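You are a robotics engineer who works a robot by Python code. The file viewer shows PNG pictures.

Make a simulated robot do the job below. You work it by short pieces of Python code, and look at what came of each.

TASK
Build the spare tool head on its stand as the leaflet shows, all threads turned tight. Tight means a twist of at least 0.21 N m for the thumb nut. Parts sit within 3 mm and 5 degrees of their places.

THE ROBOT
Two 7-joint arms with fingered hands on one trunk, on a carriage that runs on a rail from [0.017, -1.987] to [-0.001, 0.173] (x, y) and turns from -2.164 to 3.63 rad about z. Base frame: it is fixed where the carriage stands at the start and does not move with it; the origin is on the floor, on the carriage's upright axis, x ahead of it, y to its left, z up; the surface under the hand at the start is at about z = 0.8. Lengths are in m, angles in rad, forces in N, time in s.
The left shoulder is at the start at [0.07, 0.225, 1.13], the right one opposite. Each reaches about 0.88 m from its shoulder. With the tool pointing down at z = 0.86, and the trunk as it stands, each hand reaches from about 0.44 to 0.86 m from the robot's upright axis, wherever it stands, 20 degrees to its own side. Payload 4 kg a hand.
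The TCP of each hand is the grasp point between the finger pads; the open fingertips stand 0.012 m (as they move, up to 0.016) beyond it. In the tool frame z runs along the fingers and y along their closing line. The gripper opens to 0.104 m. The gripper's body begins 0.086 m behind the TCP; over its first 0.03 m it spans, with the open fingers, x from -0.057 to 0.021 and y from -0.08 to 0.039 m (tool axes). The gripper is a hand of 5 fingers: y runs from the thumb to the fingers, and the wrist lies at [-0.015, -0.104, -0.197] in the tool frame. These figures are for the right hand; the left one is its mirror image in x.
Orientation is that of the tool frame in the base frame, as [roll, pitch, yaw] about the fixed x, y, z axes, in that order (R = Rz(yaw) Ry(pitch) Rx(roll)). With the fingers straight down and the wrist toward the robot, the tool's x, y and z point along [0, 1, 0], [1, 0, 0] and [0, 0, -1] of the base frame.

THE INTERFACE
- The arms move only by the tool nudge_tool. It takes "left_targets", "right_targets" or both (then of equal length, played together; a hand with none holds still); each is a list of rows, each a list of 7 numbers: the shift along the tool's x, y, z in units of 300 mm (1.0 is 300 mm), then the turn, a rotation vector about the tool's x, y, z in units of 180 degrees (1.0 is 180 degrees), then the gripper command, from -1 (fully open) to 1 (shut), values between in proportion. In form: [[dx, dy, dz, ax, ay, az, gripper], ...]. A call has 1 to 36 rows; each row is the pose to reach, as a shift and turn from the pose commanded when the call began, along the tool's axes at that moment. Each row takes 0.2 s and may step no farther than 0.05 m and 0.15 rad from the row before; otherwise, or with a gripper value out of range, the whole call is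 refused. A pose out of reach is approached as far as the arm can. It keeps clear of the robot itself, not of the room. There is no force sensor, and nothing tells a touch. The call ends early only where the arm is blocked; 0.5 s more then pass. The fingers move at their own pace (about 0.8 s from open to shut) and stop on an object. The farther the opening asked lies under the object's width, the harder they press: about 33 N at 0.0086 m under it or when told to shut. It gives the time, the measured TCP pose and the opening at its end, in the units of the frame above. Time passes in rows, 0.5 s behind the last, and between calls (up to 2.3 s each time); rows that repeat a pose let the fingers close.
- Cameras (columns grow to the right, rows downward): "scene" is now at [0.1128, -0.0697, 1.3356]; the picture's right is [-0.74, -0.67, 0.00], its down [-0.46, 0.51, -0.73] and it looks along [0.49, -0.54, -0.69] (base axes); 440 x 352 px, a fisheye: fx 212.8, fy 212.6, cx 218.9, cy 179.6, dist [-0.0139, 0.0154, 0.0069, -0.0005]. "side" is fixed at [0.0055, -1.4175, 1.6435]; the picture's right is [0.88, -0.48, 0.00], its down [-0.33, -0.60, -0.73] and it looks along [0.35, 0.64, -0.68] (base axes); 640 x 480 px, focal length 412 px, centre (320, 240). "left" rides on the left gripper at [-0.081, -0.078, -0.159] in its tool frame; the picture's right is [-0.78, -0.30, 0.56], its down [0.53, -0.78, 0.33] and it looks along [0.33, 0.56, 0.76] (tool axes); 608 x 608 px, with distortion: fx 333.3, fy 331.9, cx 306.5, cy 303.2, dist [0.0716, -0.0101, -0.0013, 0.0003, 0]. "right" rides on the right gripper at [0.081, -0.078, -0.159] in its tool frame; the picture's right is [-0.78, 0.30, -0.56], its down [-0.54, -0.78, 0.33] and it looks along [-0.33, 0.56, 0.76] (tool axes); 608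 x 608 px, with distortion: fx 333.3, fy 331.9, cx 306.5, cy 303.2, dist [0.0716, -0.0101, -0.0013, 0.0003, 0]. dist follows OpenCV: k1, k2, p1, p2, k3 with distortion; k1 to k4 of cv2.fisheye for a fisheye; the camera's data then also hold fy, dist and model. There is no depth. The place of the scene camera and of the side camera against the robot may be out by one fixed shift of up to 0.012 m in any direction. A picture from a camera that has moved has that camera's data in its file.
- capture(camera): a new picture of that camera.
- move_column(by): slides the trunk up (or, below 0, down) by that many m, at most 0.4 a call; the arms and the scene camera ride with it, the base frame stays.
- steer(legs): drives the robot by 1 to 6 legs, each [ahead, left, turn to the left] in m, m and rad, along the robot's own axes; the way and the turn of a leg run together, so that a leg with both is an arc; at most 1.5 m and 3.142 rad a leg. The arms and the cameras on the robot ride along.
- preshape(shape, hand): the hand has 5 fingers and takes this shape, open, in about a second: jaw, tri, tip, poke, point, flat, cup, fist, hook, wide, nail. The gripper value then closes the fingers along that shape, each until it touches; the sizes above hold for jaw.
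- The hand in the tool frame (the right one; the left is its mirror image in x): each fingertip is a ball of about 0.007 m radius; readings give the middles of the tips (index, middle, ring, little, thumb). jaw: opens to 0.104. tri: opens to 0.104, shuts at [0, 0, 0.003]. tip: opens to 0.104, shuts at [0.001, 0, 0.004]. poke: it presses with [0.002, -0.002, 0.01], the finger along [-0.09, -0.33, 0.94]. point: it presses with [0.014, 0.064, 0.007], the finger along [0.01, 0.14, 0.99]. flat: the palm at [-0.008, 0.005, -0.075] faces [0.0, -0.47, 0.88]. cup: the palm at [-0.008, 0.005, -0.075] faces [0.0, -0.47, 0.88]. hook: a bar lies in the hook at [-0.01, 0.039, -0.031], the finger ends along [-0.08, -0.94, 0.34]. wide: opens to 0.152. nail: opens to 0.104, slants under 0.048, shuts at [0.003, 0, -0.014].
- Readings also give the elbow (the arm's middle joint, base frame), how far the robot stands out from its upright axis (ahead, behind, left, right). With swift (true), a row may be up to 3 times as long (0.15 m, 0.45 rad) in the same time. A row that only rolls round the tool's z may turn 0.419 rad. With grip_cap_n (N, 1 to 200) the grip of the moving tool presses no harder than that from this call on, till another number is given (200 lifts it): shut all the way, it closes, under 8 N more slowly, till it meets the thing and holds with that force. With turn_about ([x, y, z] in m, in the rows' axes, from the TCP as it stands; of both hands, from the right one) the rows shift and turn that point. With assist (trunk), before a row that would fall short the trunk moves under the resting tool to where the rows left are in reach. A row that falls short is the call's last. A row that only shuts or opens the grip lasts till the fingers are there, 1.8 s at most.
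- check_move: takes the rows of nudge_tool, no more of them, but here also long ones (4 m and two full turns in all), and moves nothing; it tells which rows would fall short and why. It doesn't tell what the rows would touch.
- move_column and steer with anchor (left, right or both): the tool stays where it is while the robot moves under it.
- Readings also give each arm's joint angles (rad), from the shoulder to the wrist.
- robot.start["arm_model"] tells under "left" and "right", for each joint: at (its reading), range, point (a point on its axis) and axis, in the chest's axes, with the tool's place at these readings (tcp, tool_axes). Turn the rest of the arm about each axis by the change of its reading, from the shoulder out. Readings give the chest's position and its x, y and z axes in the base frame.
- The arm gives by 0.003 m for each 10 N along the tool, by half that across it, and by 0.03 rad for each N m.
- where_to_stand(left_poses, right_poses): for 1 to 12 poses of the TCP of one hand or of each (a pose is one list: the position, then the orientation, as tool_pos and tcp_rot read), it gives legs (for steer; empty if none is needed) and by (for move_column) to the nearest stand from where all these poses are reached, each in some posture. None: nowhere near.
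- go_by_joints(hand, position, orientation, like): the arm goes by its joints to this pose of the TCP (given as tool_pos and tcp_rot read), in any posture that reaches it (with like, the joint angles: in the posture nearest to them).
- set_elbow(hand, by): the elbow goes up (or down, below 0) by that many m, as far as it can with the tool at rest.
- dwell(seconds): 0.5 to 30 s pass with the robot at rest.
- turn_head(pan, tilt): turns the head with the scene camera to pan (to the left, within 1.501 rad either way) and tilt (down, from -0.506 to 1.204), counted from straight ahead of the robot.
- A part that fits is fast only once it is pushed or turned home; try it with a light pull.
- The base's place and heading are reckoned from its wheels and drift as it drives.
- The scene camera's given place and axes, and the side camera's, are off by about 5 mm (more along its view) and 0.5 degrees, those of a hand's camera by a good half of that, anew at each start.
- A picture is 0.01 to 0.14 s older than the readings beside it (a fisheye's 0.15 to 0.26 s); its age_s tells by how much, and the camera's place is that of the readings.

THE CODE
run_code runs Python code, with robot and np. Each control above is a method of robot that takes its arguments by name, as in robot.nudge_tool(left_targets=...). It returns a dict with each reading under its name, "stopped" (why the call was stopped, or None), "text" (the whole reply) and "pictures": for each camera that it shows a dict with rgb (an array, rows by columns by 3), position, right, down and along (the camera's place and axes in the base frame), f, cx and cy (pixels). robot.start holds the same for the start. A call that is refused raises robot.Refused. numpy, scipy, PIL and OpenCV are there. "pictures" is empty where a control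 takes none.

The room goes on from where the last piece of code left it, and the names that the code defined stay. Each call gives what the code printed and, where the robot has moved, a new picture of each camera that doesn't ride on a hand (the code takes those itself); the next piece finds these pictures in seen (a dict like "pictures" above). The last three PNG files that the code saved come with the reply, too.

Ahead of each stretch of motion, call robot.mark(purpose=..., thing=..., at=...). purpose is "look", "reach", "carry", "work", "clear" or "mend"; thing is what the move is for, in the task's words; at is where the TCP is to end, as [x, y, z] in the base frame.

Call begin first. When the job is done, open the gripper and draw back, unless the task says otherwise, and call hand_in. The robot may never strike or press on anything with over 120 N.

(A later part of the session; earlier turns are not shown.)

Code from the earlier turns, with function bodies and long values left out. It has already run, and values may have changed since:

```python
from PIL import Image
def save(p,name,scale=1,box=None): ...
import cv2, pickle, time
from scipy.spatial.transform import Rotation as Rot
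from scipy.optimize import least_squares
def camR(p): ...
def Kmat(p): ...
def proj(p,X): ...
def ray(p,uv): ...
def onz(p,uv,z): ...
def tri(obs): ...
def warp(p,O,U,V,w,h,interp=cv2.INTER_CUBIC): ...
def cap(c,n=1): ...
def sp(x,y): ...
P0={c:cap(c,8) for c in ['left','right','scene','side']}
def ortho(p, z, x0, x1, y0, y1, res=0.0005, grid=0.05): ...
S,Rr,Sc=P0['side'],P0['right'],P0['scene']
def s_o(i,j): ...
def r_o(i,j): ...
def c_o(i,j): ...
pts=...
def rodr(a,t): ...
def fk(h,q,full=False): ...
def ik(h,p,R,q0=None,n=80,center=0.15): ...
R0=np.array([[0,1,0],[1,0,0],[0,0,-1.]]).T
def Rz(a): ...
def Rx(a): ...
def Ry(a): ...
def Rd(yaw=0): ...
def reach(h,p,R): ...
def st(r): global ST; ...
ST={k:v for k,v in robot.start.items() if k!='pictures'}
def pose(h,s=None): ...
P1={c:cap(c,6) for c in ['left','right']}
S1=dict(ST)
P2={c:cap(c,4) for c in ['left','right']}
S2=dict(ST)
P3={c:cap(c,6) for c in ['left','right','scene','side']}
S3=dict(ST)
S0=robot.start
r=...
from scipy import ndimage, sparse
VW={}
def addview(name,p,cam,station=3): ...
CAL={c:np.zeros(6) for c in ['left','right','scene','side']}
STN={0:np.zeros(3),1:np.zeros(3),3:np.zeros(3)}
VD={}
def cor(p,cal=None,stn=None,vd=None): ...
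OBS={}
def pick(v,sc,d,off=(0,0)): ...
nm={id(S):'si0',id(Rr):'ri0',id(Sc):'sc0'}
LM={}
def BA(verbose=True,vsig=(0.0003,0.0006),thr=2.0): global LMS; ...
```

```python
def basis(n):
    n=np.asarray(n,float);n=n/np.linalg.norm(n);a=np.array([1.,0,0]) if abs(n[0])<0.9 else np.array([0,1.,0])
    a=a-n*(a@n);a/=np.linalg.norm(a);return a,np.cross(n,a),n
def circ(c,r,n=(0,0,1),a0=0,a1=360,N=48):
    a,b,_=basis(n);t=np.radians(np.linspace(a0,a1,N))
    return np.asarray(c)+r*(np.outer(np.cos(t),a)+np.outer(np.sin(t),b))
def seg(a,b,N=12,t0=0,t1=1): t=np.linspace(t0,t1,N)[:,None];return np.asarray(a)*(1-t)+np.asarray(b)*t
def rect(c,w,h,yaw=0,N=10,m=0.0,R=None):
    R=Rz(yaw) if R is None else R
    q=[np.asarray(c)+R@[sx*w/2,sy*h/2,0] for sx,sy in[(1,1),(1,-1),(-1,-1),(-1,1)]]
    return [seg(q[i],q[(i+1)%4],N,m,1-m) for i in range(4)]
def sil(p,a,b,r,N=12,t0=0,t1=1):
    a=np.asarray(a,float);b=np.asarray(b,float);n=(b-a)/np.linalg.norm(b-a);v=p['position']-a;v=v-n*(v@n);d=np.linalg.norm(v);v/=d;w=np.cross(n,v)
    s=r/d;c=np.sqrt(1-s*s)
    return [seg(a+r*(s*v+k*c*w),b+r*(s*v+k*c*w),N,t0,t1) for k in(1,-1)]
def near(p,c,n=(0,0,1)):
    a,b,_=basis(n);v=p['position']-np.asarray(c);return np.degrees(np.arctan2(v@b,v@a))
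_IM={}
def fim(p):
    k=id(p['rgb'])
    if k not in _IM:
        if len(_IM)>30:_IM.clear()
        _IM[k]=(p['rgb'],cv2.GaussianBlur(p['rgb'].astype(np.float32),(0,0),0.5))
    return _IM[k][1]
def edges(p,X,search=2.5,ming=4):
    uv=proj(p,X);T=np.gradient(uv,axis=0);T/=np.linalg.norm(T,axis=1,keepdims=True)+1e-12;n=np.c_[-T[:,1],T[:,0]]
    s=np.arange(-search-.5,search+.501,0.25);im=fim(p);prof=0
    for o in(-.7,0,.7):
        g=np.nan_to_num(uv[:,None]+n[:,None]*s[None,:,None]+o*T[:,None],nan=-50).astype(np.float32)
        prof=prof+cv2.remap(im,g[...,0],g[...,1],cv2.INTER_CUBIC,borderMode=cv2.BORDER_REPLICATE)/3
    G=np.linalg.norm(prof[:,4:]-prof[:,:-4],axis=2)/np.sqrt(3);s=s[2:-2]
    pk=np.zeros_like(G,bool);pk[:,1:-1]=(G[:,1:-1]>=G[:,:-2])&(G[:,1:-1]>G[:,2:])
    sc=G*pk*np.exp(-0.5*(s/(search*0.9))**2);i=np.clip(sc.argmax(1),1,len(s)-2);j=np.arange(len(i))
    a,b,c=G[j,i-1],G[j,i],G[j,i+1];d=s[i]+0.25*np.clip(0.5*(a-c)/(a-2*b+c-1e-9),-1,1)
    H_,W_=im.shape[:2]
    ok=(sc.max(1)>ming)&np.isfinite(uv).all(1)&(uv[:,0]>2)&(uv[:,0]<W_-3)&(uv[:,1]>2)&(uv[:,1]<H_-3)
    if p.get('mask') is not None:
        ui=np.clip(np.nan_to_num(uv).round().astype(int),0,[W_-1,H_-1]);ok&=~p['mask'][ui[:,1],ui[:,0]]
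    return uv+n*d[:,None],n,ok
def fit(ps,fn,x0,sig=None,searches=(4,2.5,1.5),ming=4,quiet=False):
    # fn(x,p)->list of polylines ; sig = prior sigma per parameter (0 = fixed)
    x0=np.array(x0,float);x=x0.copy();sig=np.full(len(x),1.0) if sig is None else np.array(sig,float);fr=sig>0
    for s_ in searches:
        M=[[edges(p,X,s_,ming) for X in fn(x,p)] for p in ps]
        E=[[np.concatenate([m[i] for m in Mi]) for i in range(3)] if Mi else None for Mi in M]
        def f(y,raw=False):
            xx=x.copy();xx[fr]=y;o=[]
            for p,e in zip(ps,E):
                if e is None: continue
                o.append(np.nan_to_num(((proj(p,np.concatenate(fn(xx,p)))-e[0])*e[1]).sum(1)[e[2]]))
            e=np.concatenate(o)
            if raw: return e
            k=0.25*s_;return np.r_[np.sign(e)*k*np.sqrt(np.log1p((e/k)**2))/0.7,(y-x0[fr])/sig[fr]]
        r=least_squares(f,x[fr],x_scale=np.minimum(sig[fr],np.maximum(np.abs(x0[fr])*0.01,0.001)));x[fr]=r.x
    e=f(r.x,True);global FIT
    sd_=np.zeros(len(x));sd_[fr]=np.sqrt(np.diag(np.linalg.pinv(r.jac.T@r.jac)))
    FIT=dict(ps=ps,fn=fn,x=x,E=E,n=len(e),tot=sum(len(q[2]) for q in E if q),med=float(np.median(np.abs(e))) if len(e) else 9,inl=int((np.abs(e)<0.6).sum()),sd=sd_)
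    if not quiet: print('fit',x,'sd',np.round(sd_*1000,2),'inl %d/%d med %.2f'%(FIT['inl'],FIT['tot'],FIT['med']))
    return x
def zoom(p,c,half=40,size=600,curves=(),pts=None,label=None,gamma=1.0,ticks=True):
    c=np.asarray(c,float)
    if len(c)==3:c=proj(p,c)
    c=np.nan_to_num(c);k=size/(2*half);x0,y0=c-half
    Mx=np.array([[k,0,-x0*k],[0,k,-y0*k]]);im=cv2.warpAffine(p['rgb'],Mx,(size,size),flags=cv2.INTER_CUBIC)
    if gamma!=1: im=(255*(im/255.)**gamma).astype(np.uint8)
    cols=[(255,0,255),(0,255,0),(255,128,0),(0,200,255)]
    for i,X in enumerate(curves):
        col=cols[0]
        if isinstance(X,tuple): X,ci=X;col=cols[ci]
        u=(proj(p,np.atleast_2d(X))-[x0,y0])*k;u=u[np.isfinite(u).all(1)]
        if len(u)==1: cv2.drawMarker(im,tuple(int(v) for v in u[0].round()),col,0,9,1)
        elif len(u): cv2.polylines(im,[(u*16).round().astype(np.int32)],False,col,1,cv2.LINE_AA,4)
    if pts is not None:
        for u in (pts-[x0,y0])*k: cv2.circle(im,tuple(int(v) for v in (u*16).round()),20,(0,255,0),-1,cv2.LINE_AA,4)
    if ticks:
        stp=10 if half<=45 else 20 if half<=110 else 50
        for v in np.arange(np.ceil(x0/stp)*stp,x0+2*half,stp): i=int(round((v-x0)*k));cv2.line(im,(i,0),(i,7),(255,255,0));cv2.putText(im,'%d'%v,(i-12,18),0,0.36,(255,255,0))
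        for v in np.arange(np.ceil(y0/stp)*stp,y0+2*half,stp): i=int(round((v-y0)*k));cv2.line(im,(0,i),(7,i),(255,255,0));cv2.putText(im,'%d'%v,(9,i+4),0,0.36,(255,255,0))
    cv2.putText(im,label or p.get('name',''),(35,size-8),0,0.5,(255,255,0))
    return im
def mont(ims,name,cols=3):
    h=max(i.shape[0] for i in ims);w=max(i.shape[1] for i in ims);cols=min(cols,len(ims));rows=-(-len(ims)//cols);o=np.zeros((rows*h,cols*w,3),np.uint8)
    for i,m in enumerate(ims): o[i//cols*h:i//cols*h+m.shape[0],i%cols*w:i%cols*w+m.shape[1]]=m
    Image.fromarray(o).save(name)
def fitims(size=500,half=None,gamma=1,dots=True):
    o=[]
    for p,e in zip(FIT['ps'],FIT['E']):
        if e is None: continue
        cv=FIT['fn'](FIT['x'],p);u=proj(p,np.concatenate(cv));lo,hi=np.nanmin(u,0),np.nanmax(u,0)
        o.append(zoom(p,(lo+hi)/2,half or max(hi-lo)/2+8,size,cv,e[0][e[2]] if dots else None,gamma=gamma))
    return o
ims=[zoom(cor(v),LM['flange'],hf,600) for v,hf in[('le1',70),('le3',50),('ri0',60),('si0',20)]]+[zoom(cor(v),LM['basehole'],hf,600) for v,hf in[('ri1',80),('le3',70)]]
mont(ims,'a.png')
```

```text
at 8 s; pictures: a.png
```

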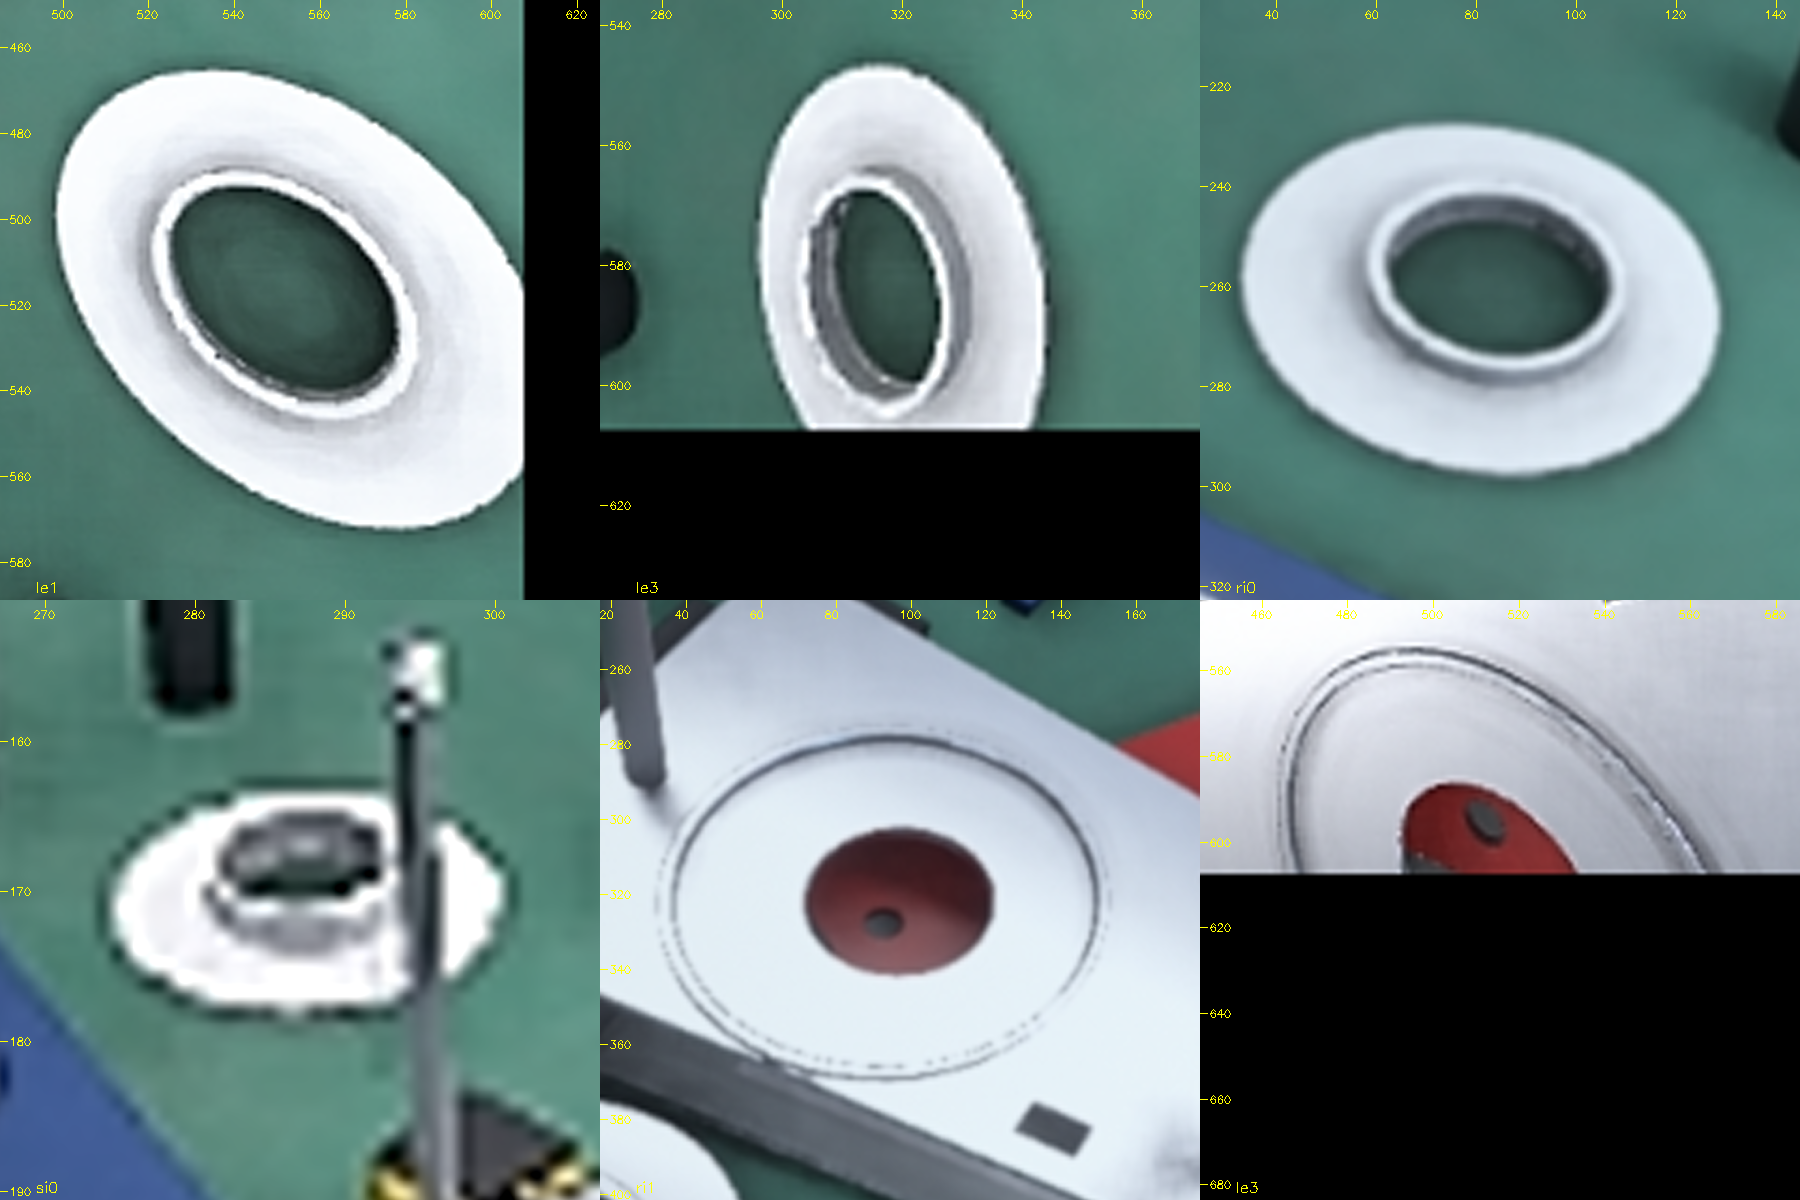

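```python
def fl(x,p):
    cx,cy,z,R_,h,ri,ro=x;a=near(p,[cx,cy,z])
    return [circ([cx,cy,z],R_,N=60),circ([cx,cy,z+h],ri,a0=a-70,a1=a+70,N=20),circ([cx,cy,z+h],ro,a0=a+100,a1=a+260,N=20),circ([cx,cy,z+h],ri,a0=a+110,a1=a+250,N=20)]
x=fit([cor(v) for v in['le1','le3','ri0']],fl,[0.498,-0.2786,0.806,0.044,0.009,0.02,0.023],searches=(3,2,1.5))
ims=fitims(600)
def bs(x,p):
    cx,cy,z,R_,h,ri=x;a=near(p,[cx,cy,z])
    return [circ([cx,cy,z],ri),circ([cx,cy,z+h],R_,a0=a+100,a1=a+260,N=30)]
x=fit([cor(v) for v in['ri1','le3']],bs,[0.432,-0.555,0.86,0.045,0.003,0.02],searches=(3,2,1.5))
mont(ims+fitims(600),'a.png')
def rows_for(Tc,targets,g):
    p0,Rc=Tc
    return [list(np.r_[Rc.T@(p-p0)/0.3,Rot.from_matrix(Rc.T@R).as_rotvec()/np.pi,gg]) for (p,R),gg in zip(targets,np.broadcast_to(g,len(targets)))]
for yaw in [30,45,60,75]:
    r=robot.check_move(right_targets=rows_for(pose('right'),[([0.43,-0.7,1.12],Rd(20)),([0.48,-0.4,1.1],Rd(yaw)),([0.498,-0.279,0.95],Rd(yaw)),([0.498,-0.279,0.815],Rd(yaw))],-1));print(yaw,r['text'])
```

```text
fit [ 0.5013 -0.2763  0.8028  0.0451  0.0118  0.0209  0.0209] sd [0.07 0.09 0.35 0.08 0.44 0.08 0.13] inl 305/360 med 0.18
fit [ 0.433  -0.5556  0.8582  0.0485 -0.0066  0.021 ] sd [0.16 0.14 0.58 0.71 2.11 0.09] inl 82/156 med 0.17
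30 right hand would fall short: row 2, 3, 4 (row 2: the arm would meet the other arm; short by 0.087 m and 0.035 rad; no clear posture reaches the last pose from here; it does with the tool turned by [0.244, -0.07, 0.0] rad about the base axes; with assist the robot looks for a place from which the rows are in reach)
right fingertips at the last pose, as now bent (base frame): [[0.546, -0.244, 0.811], [0.555, -0.259, 0.81], [0.564, -0.273, 0.814], [0.569, -0.287, 0.833], [0.447, -0.308, 0.812]]
45 right hand would fall short: row 2, 3, 4 (row 2: the arm would meet the other arm; short by 0.084 m and 0.122 rad; no clear posture reaches the last pose from here; it does with the tool turned by [0.192, -0.192, 0.0] rad about the base axes; with assist the robot looks for a place from which the rows are in reach)
right fingertips at the last pose, as now bent (base frame): [[0.535, -0.233, 0.811], [0.548, -0.245, 0.81], [0.56, -0.257, 0.814], [0.569, -0.269, 0.833], [0.457, -0.32, 0.812]]
60 right hand would fall short: row 2, 3, 4 (row 2: the arm would meet the other arm; short by 0.081 m and 0.192 rad; no clear posture reaches the last pose from here; it does with the tool turned by [0.244, 0.07, 0.0] rad about the base axes; with assist the robot looks for a place from which the rows are in reach)
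right fingertips at the last pose, as now bent (base frame): [[0.522, -0.225, 0.811], [0.538, -0.233, 0.81], [0.552, -0.242, 0.814], [0.564, -0.251, 0.833], [0.469, -0.33, 0.812]]
75 right hand would fall short: row 2, 3, 4 (row 2: the arm would meet the other arm; short by 0.079 m and 0.244 rad; the last pose is in reach with the trunk moved by -0.1 m; with assist the robot looks for a place from which the rows are in reach)
right fingertips at the last pose, as now bent (base frame): [[0.508, -0.221, 0.811], [0.525, -0.224, 0.81], [0.541, -0.229, 0.814], [0.555, -0.235, 0.833], [0.483, -0.336, 0.812]]
at 8 s; pictures: scene, side, a.png
```

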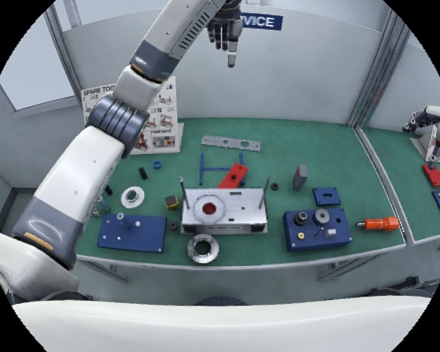

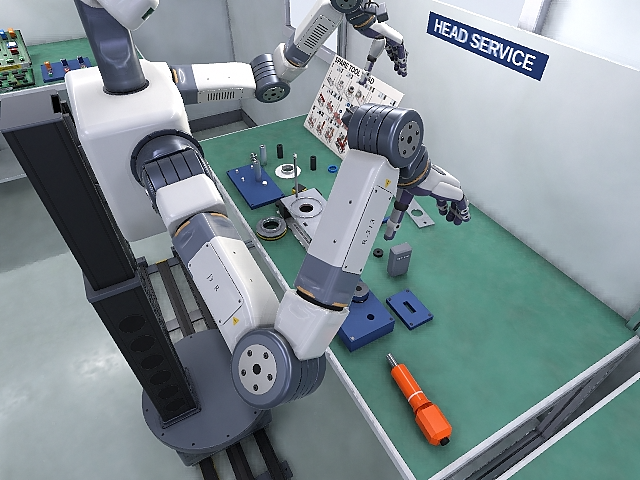

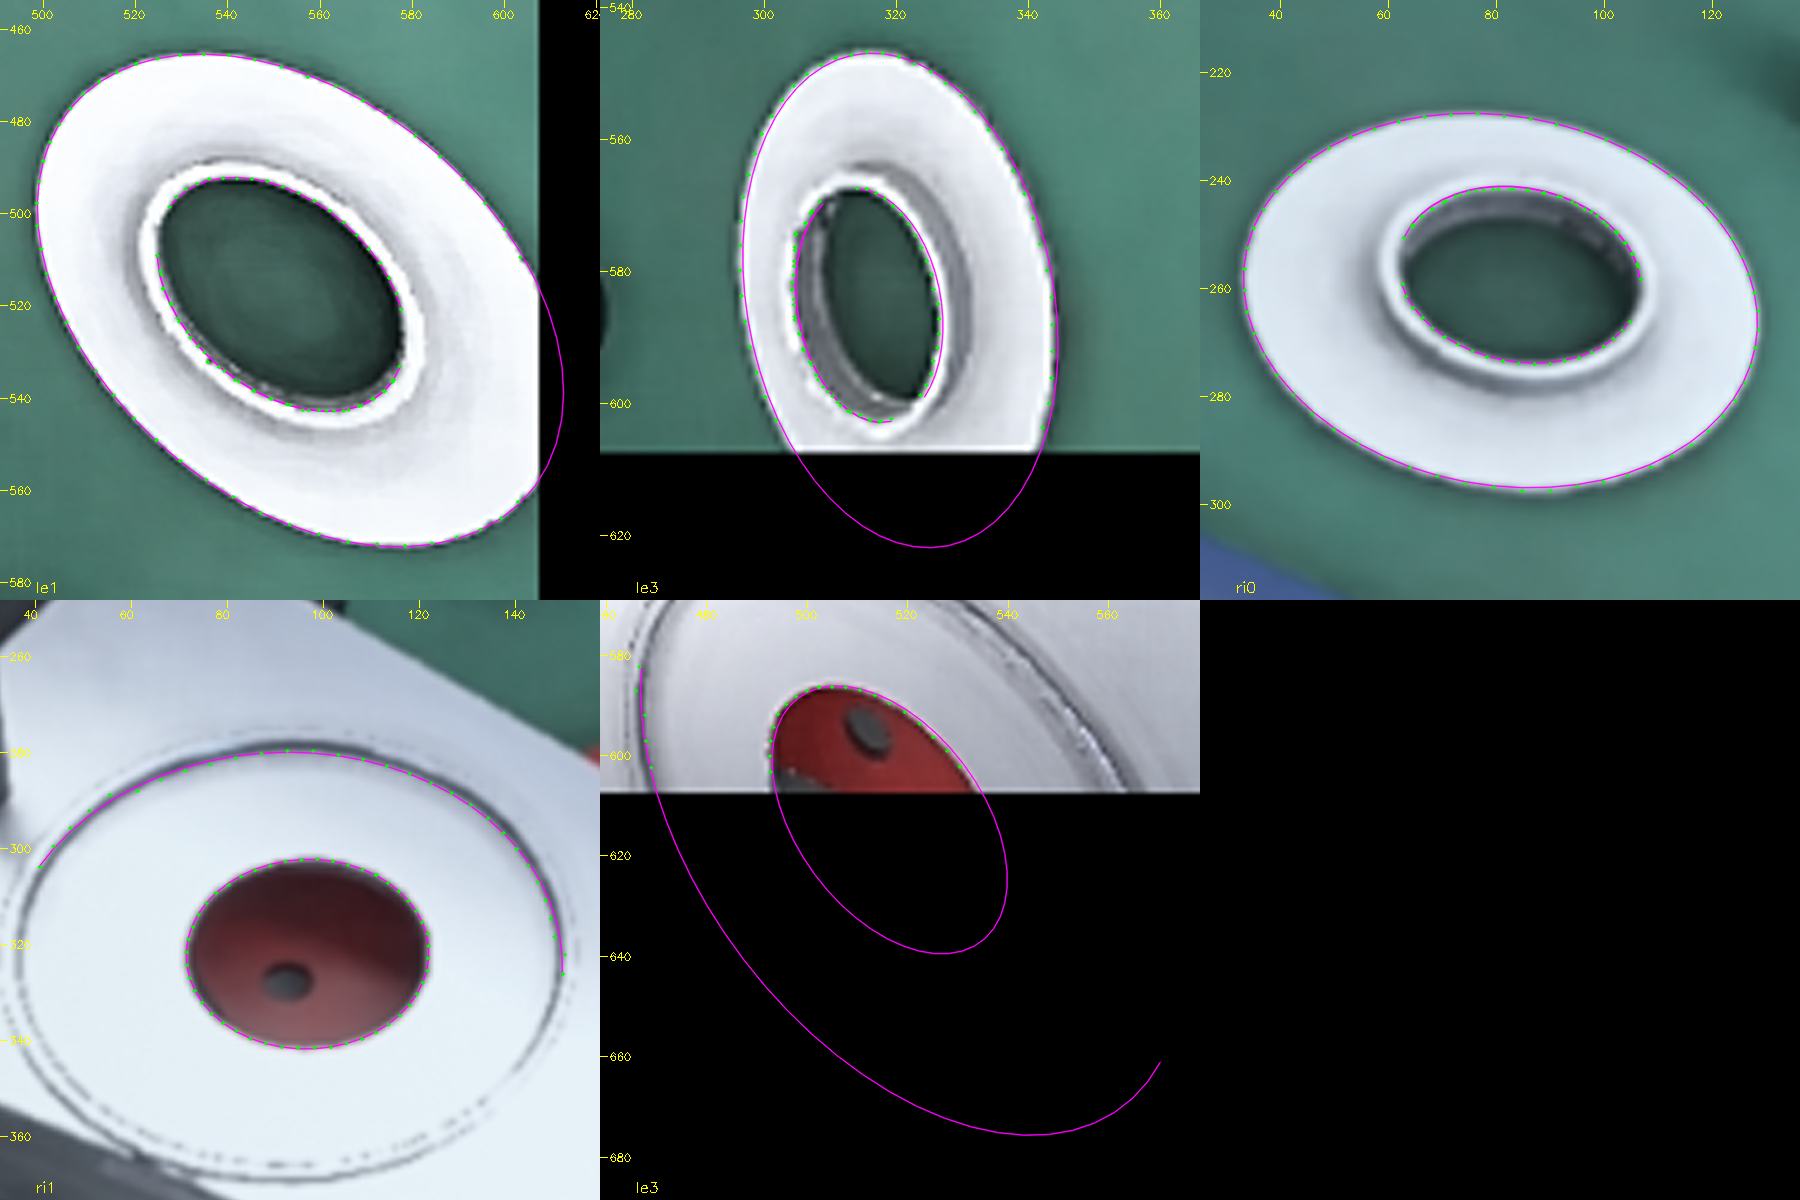

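```python
from scipy.spatial.transform import Slerp
MS={'left':[],'right':[]}   # samples of the given camera pose in the tool frame
def addmount(h,c,s=None):
    p,R=pose(h,s);MS[h].append((R.T@(c['position']-p),R.T@camR(c).T))
for h in MS:
    for PP,SS in [(P0,S0),(P1,S1),(P2,S2),(P3,S3)]: addmount(h,PP[h],SS)
def mount(h): return np.mean([m[0] for m in MS[h]],0),Rot.from_matrix([m[1] for m in MS[h]]).mean().as_matrix()
def toolof(c):
    if isinstance(c,str): c=VW[c]
    c=VW.get(c.get('name'),c)
    t,Rm=mount(c['cam']);R=camR(c).T@Rm.T;return c['position']-R@t,R
CUR={h:toolof(VW[h[:2]+'3']) for h in MS}
CMD={h:(CUR[h][0].copy(),CUR[h][1].copy()) for h in MS}
BIAS={h:(np.zeros(3),np.eye(3)) for h in MS}
GR={'left':-1.,'right':-1.}
NV=[10];LAST={};TIPS=[]
def rv(R): return np.degrees(Rot.from_matrix(R).as_rotvec())
def look(h,n=3,free=None):
    c=cap(h,n);NV[0]+=1;name=h[:2]+str(NV[0]);p=addview(name,c,h);LAST[h]=name
    if h in MS:
        if not any(np.allclose(pose(h)[0],q) for q in LAST.setdefault('seen'+h,[])): addmount(h,c);LAST['seen'+h].append(pose(h)[0])
        CUR[h]=toolof(p);p['tips']=np.array(ST[h+'_fingertips']);p['gap']=ST[h+'_finger_gap'];p['shape']=ST[h+'_shape']
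        if free: BIAS[h]=(CUR[h][0]-CMD[h][0],CUR[h][1]@CMD[h][1].T)
    return name
def gv(gap): return float(np.clip(1-2*gap/0.104,-1,1))
def path(h,wps,step=0.045,ang=0.135,blend=0.04,ease=True):
    # wps: (p,R,g[,step]) targets for the real pose; returns commanded poses
    b,Rb=BIAS[h];P=[CMD[h][0]];Rs=[CMD[h][1]];G=[GR[h]];SS=[]
    for w in wps:
        w=list(w)+[None]*4
        P.append(P[-1] if w[0] is None else np.asarray(w[0],float)-b);Rs.append(Rs[-1] if w[1] is None else Rb.T@w[1]);G.append(G[-1] if w[2] is None else w[2]);SS.append(w[3] or step)
    P=np.array(P);n=len(P)-1;sl=Slerp(np.arange(n+1),Rot.from_matrix(Rs));L=np.linalg.norm(np.diff(P,axis=0),axis=1)
    u=np.linspace(0,n,200*n+1);X=np.stack([np.interp(u,np.arange(n+1),P[:,i]) for i in range(3)],1)
    for i in range(1,n):
        r_=min(blend,L[i-1]*.45,L[i]*.45)
        if r_<1e-4: continue
        a,c=r_/L[i-1],r_/L[i];A=P[i]+(P[i-1]-P[i])*a;C=P[i]+(P[i+1]-P[i])*c
        m=(u>=i-a)&(u<=i+c);t=np.where(u[m]<i,(u[m]-(i-a))/a*.5,.5+(u[m]-i)/c*.5)[:,None]
        X[m]=(1-t)**2*A+2*t*(1-t)*P[i]+t*t*C
    RR=sl(u);da=(RR[1:]*RR[:-1].inv()).magnitude();ds=np.linalg.norm(np.diff(X,axis=0),axis=1)
    stp=np.array(SS)[np.minimum(u[:-1].astype(int),n-1)]
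    cost=np.r_[0,np.cumsum(np.maximum(ds/stp,da/ang)+1e-9)];T=cost[-1]
    if ease and T>2:
        N=int(np.ceil(T+1.0));w=np.ones(N);w[0]=w[-1]=0.5;s=np.cumsum(w)/w.sum()*T
    else:
        N=max(1,int(np.ceil(T-1e-6)));s=np.arange(1,N+1)/N*T
    uu=np.clip(np.interp(s,cost,u),0,n);uu[-1]=n
    return [(np.array([np.interp(v,u,X[:,i]) for i in range(3)]),sl(v).as_matrix(),float(np.interp(v,np.arange(n+1),G))) for v in uu]
def play(paths,free=True,show=True,n=3,**kw):
    N=max(len(v) for v in paths.values());paths={h:v+[v[-1]]*(N-len(v)) for h,v in paths.items()}
    for i in range(0,N,36):
        a={h+'_targets':[[float(x) for x in r_] for r_ in rows_for(CMD[h],[(p,R) for p,R,g in v[i:i+36]],[g for p,R,g in v[i:i+36]])] for h,v in paths.items()}
        r=st(robot.nudge_tool(**a,**kw));global LR;LR=r
        for h,v in paths.items(): p,R,g=v[i:i+36][-1];CMD[h]=(p,R);GR[h]=g
        if r.get('stopped'):
            print(r['text'][:600]);break
    for h in paths:
        look(h,n,free=free and not r.get('stopped'))
        if r.get('stopped'): CMD[h]=(CUR[h][0]-BIAS[h][0],BIAS[h][1].T@CUR[h][1])
        TIPS.append((h,ST[h+'_shape'],GR[h],ST[h+'_finger_gap'],ST[h+'_fingertips']))
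        if show: rep(h)
    return r
def rep(h):
    p,R=CUR[h];print(h,LAST.get(h),'t %.1f'%ST['time_s'],'p',p,'rot',np.round(Rot.from_matrix(R@R0.T).as_euler('xyz',degrees=True),2),'meas-cmd',np.round((p-CMD[h][0])*1000,1),np.round(rv(R@CMD[h][1].T),2),'gap',ST[h+'_finger_gap'],'chest z',ST['chest position'][2])
def go(h,wps,free=True,step=0.045,blend=0.04,hold=0,**kw):
    v=path(h,wps,step=step,blend=blend);return play({h:v+[v[-1]]*hold},free=free,**kw)
def go2(wl,wr,free=True,**kw): return play({'left':path('left',wl),'right':path('right',wr)},free=free,**kw)
def chk(h,wps):
    r=robot.check_move(**{h+'_targets':[[float(x) for x in r_] for r_ in rows_for(CMD[h],[(np.asarray(w[0],float),w[1]) for w in wps],GR[h])]});print(r['text'].split('\n')[0]);return r
def grip(h,gap=None,g=None,cap_n=None,hold=0,free=False,**kw):
    g=gv(gap) if g is None else g
    if cap_n: kw['grip_cap_n']=cap_n
    r=play({h:[(CMD[h][0],CMD[h][1],g)]*(1+hold)},free=free,**kw);print(' tips',ST[h+'_fingertips']);return r
def shape(h,s):
    r=st(robot.preshape(shape=s,hand=h));GR[h]=-1.;print(s,ST[h+'_fingertips'],ST[h+'_finger_gap']);TIPS.append((h,s,-1,ST[h+'_finger_gap'],ST[h+'_fingertips']))
def Rg(yaw=0,roll=0,pitch=0):
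    # roll>0: hand body leans to the robot's right (-y at yaw 0); pitch>0: body leans back, fingers point ahead
    return Rz(yaw)@Rx(roll)@Ry(-pitch)@R0
def full(v,name,scale=1.6,curves=()):
    p=cor(v) if isinstance(v,str) else v;H_,W_=p['rgb'].shape[:2]
    Image.fromarray(zoom(p,[W_/2,H_/2],W_/2,int(W_*scale),curves)).save(name)
A=([0.52,-0.52,1.13],Rg(-30));B=([0.501,-0.276,0.93],Rg(0,6))
chk('left',[A,([0.50,-0.33,1.06],Rg(-10,4)),B,([0.501,-0.276,0.82],Rg(0,6)),([0.501,-0.276,1.05],Rg(0,6)),([0.433,-0.555,1.05],Rg(0,6)),([0.433,-0.555,0.88],Rg(0,6))])
robot.mark(purpose='reach',thing='white flange (step 2)',at=[0.501,-0.276,0.82])
shape('left','tri')
go('left',[(A[0],A[1],gv(0.085))]);print(ST['left_fingertips'])
full(LAST['left'],'a.png')
```

```text
every row is in reach
tri [[-0.0085, 0.0576, 0.0026], [0.0085, 0.0591, 0.0048], [0.025, -0.0067, -0.0505], [0.0359, -0.0095, -0.0547], [-0.0008, -0.059, 0.0017]] 0.1021
left le11 t 10.8 p [ 0.5182 -0.5189  1.1314] rot [ -0.23   0.06 -29.96] meas-cmd [-1.8  1.1  1.4] [-0.17  0.17  0.04] gap 0.0841 chest z 1.2316
[[-0.0082, 0.0497, 0.0036], [0.0092, 0.0491, 0.0034], [0.0246, -0.0069, -0.056], [0.037, -0.0084, -0.062], [0.0, -0.0498, 0.0029]]
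at 11 s; pictures: scene, side, a.png
```

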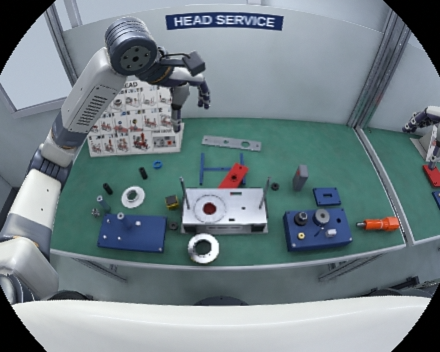

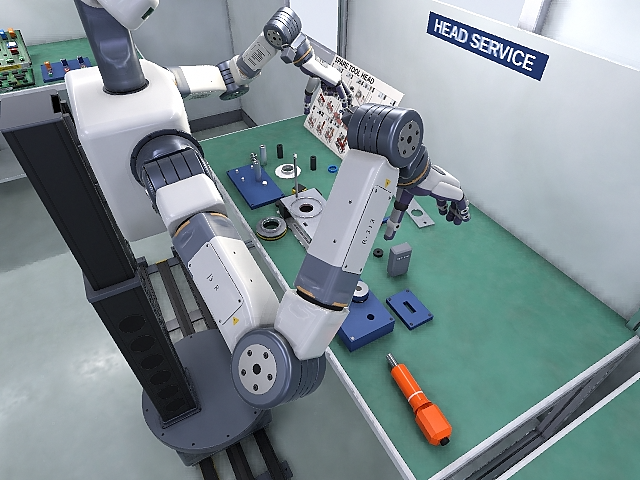

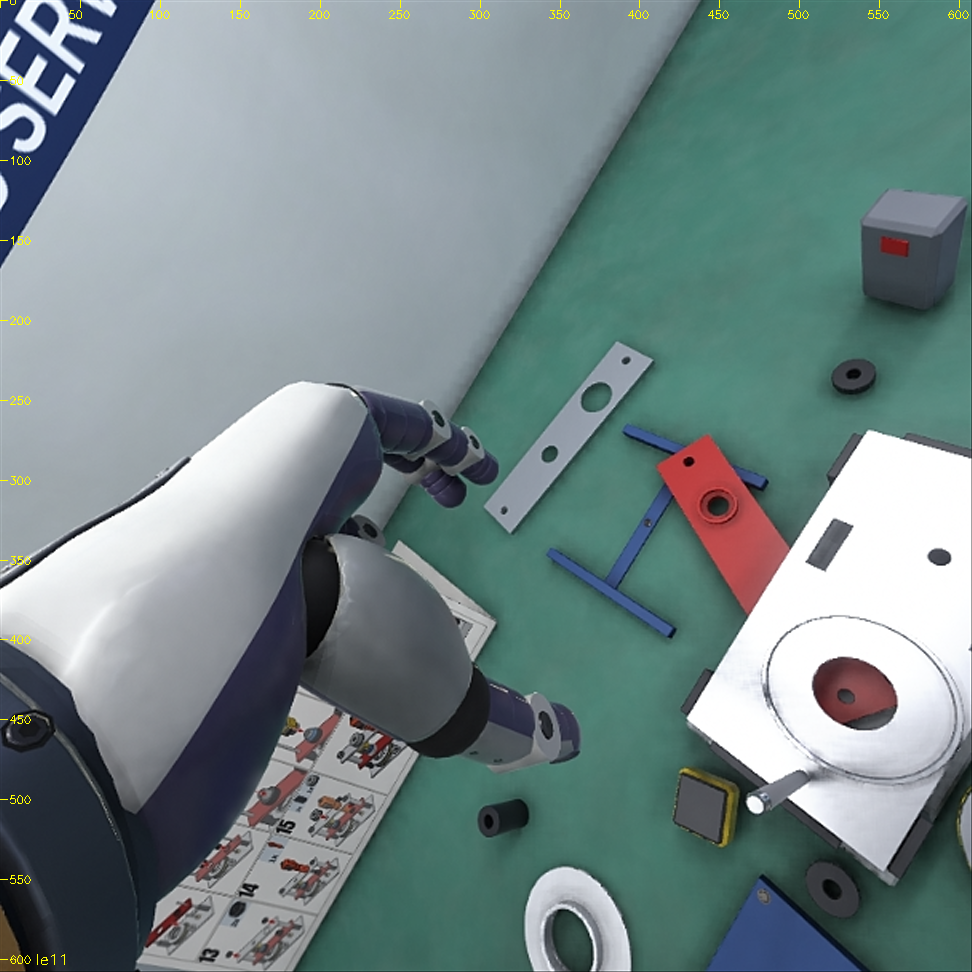

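```python
BY=0.62  # base plate yaw (deg), refined below
LMC=dict(greyholeL=.0045,greymid=.009,greybig=.0172,greyholeR=.0045,redhole=.0045,Hscrew=.0035,bushhole=.0045,basehole=.021,postLtop=.004,postRtop=.004,rackFL=.0038,rackFR=.0038,rackBL=.0038,rackBR=.0038,rackhole=.0085,holdBL=.0035,holdBR=.0035,holdFL=.0035,holdFR=.0035,pegBR=.004,pegFR=.004,blk1top=.0048,blk2top=.0048,nutL=.0045,nutR=.0045)
LMK=dict(baseBL=(180,-90),baseBR=(180,90),baseFL=(0,-90),baseFR=(0,90))
LM['slot']=onz(cor('le11'),[519.5,340],0.859);LM['senshole']=onz(cor('ri1'),[138,382.5],0.859)
LMR=dict(slot=(0.0125,0.034),senshole=(0.009,0.013))
def lmfn(k):
    z=LM[k][2]
    if k in LMC: return (lambda x,p:[circ([x[0],x[1],z],x[2],N=28,a1=347)]),[*LM[k][:2],LMC[k]],[.01,.01,.0007]
    if k in LMK:
        ds=[Rz(a+BY)[:,0] for a in LMK[k]];return (lambda x,p:[seg([x[0],x[1],z],np.r_[x[0],x[1],z]+d*0.05,14,0.08,1) for d in ds]),LM[k][:2],[.01,.01]
    if k in LMR: return (lambda x,p:rect([x[0],x[1],z],x[2],x[3],BY,8,0.15)),[*LM[k][:2],*LMR[k]],[.01,.01,.001,.001]
def auto(v,keys=None,s0=3,show=None,skip=(),minf=0.72):
    p=cor(v);ims=[];got=[]
    for k in keys or [*LMC,*LMK,*LMR]:
        if k not in LM or k in skip: continue
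        u=proj(p,LM[k])
        if not(np.isfinite(u).all() and 6<u[0]<p['rgb'].shape[1]-6 and 6<u[1]<p['rgb'].shape[0]-6): continue
        fn,x0,sg=lmfn(k);ppm=p['f']/np.linalg.norm(LM[k]-p['position'])
        s_=min(s0,max(1.5,LMC.get(k,1)*ppm*0.9))
        try: x=fit([p],fn,x0,sg,searches=(s_,min(s_,2),1.5),quiet=True,ming=6)
        except Exception as ex: continue
        uv=proj(p,[x[0],x[1],LM[k][2]]);ok=FIT['inl']>minf*FIT['tot'] and np.linalg.norm(uv-u)<s0+1
        if ok:
            OBS[(v,k)]=(uv,0.3 if (k.startswith('base') or k in('slot','senshole','bushhole','postLtop','postRtop')) else 0.5);got.append(k)
            if show is not None:
                im=fitims(200,dots=False)[0];cv2.putText(im,k+' %.1f'%(x[2]*1000 if len(x)>2 else 0),(20,40),0,0.45,(0,255,255));show.append(im)
    return got
pick('le11',1.6,dict(greyholeL=(504,511),greybig=(596,397),greyholeR=(626,360),redhole=(688,462),bushhole=(939,557),basehole=(855,694),postLtop=(756,804),pegBR=(764,896),nutR=(853,374),blk1top=(488,821),baseBL=(686,715),baseBR=(868,430)))
BA(False)
ims=[]
for v in ['le11','le3','ri0','ri1','ri2','ri3','le1','le2']: print(v,auto(v,show=ims))
mont(ims,'a.png',10)
for kk in [k for k in OBS if k[1] in('flange','blue','ringtop','cam','spring','Hend')]: OBS[kk]=(OBS[kk][0],2.0)
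BA()
for k in ['baseBL','baseBR','baseFL','baseFR','basehole','postLtop','postRtop','bushhole','slot','senshole','greymid']: print(k,LM[k],np.round(LMS[k]*1000,1))
```

```text
le11 ['greyholeL', 'greymid', 'greybig', 'greyholeR', 'redhole', 'Hscrew', 'bushhole', 'basehole', 'postLtop', 'pegBR', 'blk1top', 'nutL', 'nutR', 'baseBL', 'baseBR', 'baseFL', 'slot']
le3 ['greyholeL', 'greymid', 'greybig', 'greyholeR', 'redhole', 'Hscrew', 'blk1top', 'blk2top', 'baseBL', 'slot']
ri0 ['greyholeL', 'redhole', 'Hscrew', 'basehole', 'postLtop', 'rackFL', 'rackBL', 'rackBR', 'rackhole', 'holdFL', 'pegBR', 'pegFR', 'blk1top', 'nutL', 'baseBL', 'baseFL', 'baseFR']
ri1 ['greyholeL', 'greymid', 'greybig', 'greyholeR', 'redhole', 'Hscrew', 'bushhole', 'basehole', 'postLtop', 'postRtop', 'rackFL', 'rackFR', 'rackBL', 'rackBR', 'rackhole', 'holdFR', 'nutR', 'baseBL', 'baseBR', 'baseFR', 'slot', 'senshole']
ri2 ['greyholeL', 'greymid', 'greybig', 'greyholeR', 'redhole', 'bushhole', 'basehole', 'postLtop', 'postRtop', 'rackFL', 'rackFR', 'rackBL', 'rackBR', 'rackhole', 'nutR', 'baseBL', 'baseBR', 'baseFR', 'slot', 'senshole']
ri3 ['greymid', 'greybig', 'greyholeR', 'rackFR', 'rackBR', 'rackhole', 'holdBL', 'holdBR', 'holdFL', 'nutR']
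le1 ['blk1top', 'blk2top']
le2 ['greyholeL', 'blk1top', 'blk2top']
left [ 1.5 -2.4 -0.8 -6.9  2.1 -0.6] +- [1.6 1.3 1.8 1.9 2.2 2. ]
right [ 2.2  0.3 -0.8 -3.4 -0.2 -0.8] +- [1.7 1.6 1.9 2.4 1.8 1.8]
scene [-3.9  2.2  2.2  3.5 -8.7 -5.6] +- [3.3 3.3 2.6 4.1 4.5 3.3]
side [ 6.5  5.3  0.5 -7.1 -1.4  4.1] +- [4.4 4.8 4.3 3.9 3.6 3.7]
stn [-2.043   0.8861 -0.4002] [-0.8803  0.4339  1.3824]
le1 4 med 0.27 [-0.1 -0.1  0.1  0.3 -0.2 -0. ] []
le11 17 med 0.09 [-0.  -0.1 -0.  -0.  -0.1 -0.2] []
le2 3 med 0.41 [ 0.1  0.2 -0.2 -0.5  0.4  0.1] []
le3 11 med 0.08 [-0.  -0.1  0.   0.2 -0.1  0. ] []
ri0 28 med 0.15 [ 0.1 -0.   0.  -0.   0.1 -0. ] []
ri1 27 med 0.13 [ 0.3 -0.   0.3  0.2  0.8  0.1] []
ri2 20 med 0.11 [-0.3 -0.1 -0.3  0.  -0.7  0.1] []
ri3 12 med 0.09 [-0.1  0.1 -0.1 -0.3 -0.3 -0.3] []
sc0 29 med 0.49 [ 0.   0.1 -0.  -0.2  0.1 -0. ] []
sc3 23 med 0.36 [-0.  -0.1  0.   0.2 -0.1  0. ] []
si0 39 med 0.30 [ 0.  0.  0. -0. -0.  0.] []
baseBL [ 0.502  -0.4755  0.8572] [1.  1.  2.5]
baseBR [ 0.5047 -0.7197  0.8577] [1.2 1.4 2.9]
baseFL [ 0.3818 -0.477   0.857 ] [1.  1.1 2.6]
baseFR [ 0.3845 -0.7214  0.8579] [1.1 1.4 2.5]
basehole [ 0.4327 -0.5544  0.8576] [1.  1.1 2.5]
postLtop [ 0.4322 -0.4925  1.0127] [1.  1.  2.3]
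postRtop [ 0.4353 -0.7052  1.0118] [1.3 1.4 2.7]
bushhole [ 0.434  -0.6546  0.8577] [1.  1.2 2.7]
slot [ 0.4857 -0.6341  0.8572] [1.  1.2 2.5]
senshole [ 0.3944 -0.618   0.868 ] [ 2.2  1.4 11.1]
greymid [ 0.7682 -0.6068  0.8056] [1.5 1.3 2.9]
at 11 s; pictures: none, as the robot has not moved
```

```python
go('left',[([0.501,-0.30,1.03],Rg(-8,4),gv(0.075)),([0.501,-0.276,0.885],Rg(0,6),gv(0.066))],blend=0.06);print(ST['left_fingertips'])
v=LAST['left'];p=cor(v);tp,tR=CUR['left']
print(auto(v))
full(v,'a.png',curves=[circ(tp+tR@t,0.007,n=p['position']-tp-tR@t) for t in np.array(ST['left_fingertips'])[[0,1,4]]]+[circ([0.501,-0.276,0.803],0.045)])
```

```text
left le12 t 13.3 p [ 0.5039 -0.2774  0.8856] rot [ 6.25 -0.3   0.11] meas-cmd [ 1.1 -0.3  2. ] [ 0.08 -0.13  0.15] gap 0.0668 chest z 1.2317
[[-0.0085, 0.0395, 0.0045], [0.0088, 0.0393, 0.0039], [0.0251, -0.0075, -0.0545], [0.0358, -0.008, -0.0623], [-0.0003, -0.0407, 0.0024]]
['blk1top']
at 13 s; pictures: scene, side, a.png
```

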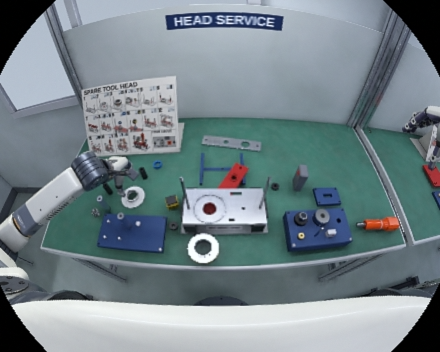

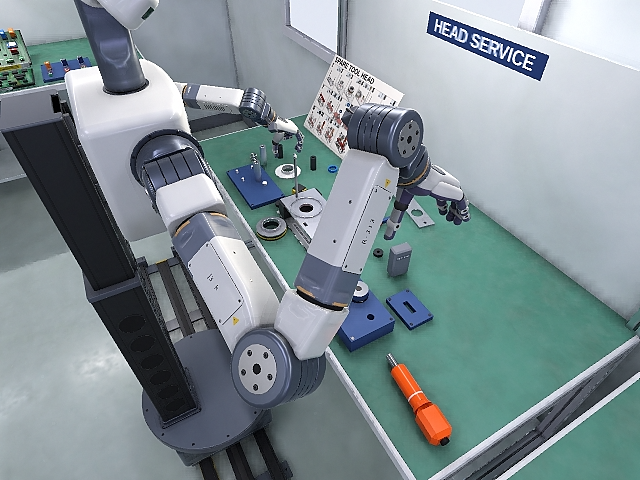

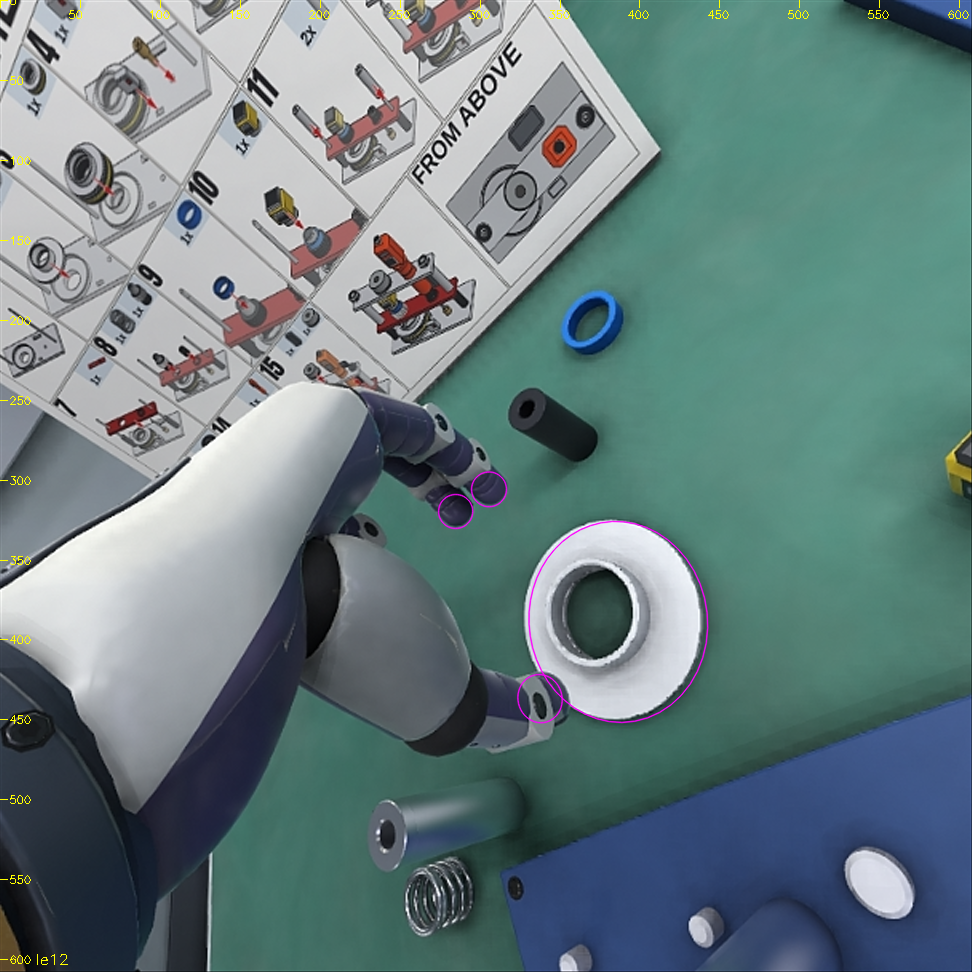

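```python
def fl(x,p):
    cx,cy,z,R_,h,ri,th=x;a=near(p,[cx,cy,z])
    return [circ([cx,cy,z],R_,a0=a+95,a1=a+265,N=30),circ([cx,cy,z-th],R_,a0=a-80,a1=a+80,N=30),circ([cx,cy,z+h],ri,a0=a-70,a1=a+70,N=20),circ([cx,cy,z+h],ri,a0=a+110,a1=a+250,N=20),circ([cx,cy,z-th],ri,a0=a+130,a1=a+230,N=16)]
x=fit([cor('le12')],fl,[0.501,-0.274,0.804,0.045,0.011,0.021,0.003],[.01,.01,.01,0,.003,.001,.002],searches=(4,2,1.5));ims=fitims(700)
x=fit([cor(v) for v in['le12','le11','le1','le3','ri0']],fl,x,[.01,.01,.01,.001,.003,.001,.002],searches=(3,2,1.5));FL=x
mont(ims+fitims(700)[:1],'a.png')
p=cor('le12')
c={k:tri([(cor(v),uv) for v,uv in o])[0] for k,o in dict(BR=[('le12',np.array([661,150])/1.6),('ri0',np.array([386,335])/1.5),('le1',np.array([828,428])/1.5)],TR=[('ri0',np.array([574,68])/1.5),('le1',np.array([648,82])/1.5),('si0',sp(819,216))],BL=[('le0',np.array([615,545])/1.5),('si0',sp(415,343)),('le3',np.array([347,902])/1.8)]).items()}
print(c)
LO=c['TR']+c['BL']-c['BR'];LU=c['BR']-c['BL'];LV=c['BR']-c['TR']
def leaf(v,name,u0=0,u1=1,v0=0,v1=1,W=1800):
    H=int(W*(v1-v0)*np.linalg.norm(LV)/((u1-u0)*np.linalg.norm(LU)));save(warp(cor(v),LO+LU*u0+LV*v0,LU*(u1-u0)/W,LV*(v1-v0)/H,W,H),name)
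leaf('le12','b.png',0.15,1,0.2,1)
```

```text
fit [ 0.5034 -0.2736  0.8026  0.045   0.0112  0.0211  0.0012] sd [0.21 0.28 0.48 0.   0.35 0.11 0.53] inl 108/116 med 0.09
fit [ 0.5008 -0.2748  0.8037  0.045   0.011   0.0209  0.0015] sd [0.06 0.09 0.3  0.08 0.33 0.06 0.44] inl 441/580 med 0.15
{'BR': array([ 0.7093, -0.4209,  0.809 ]), 'TR': array([ 0.8657, -0.4187,  1.0634]), 'BL': array([ 0.7024, -0.0021,  0.8033])}
at 13 s; pictures: a.png, b.png
```

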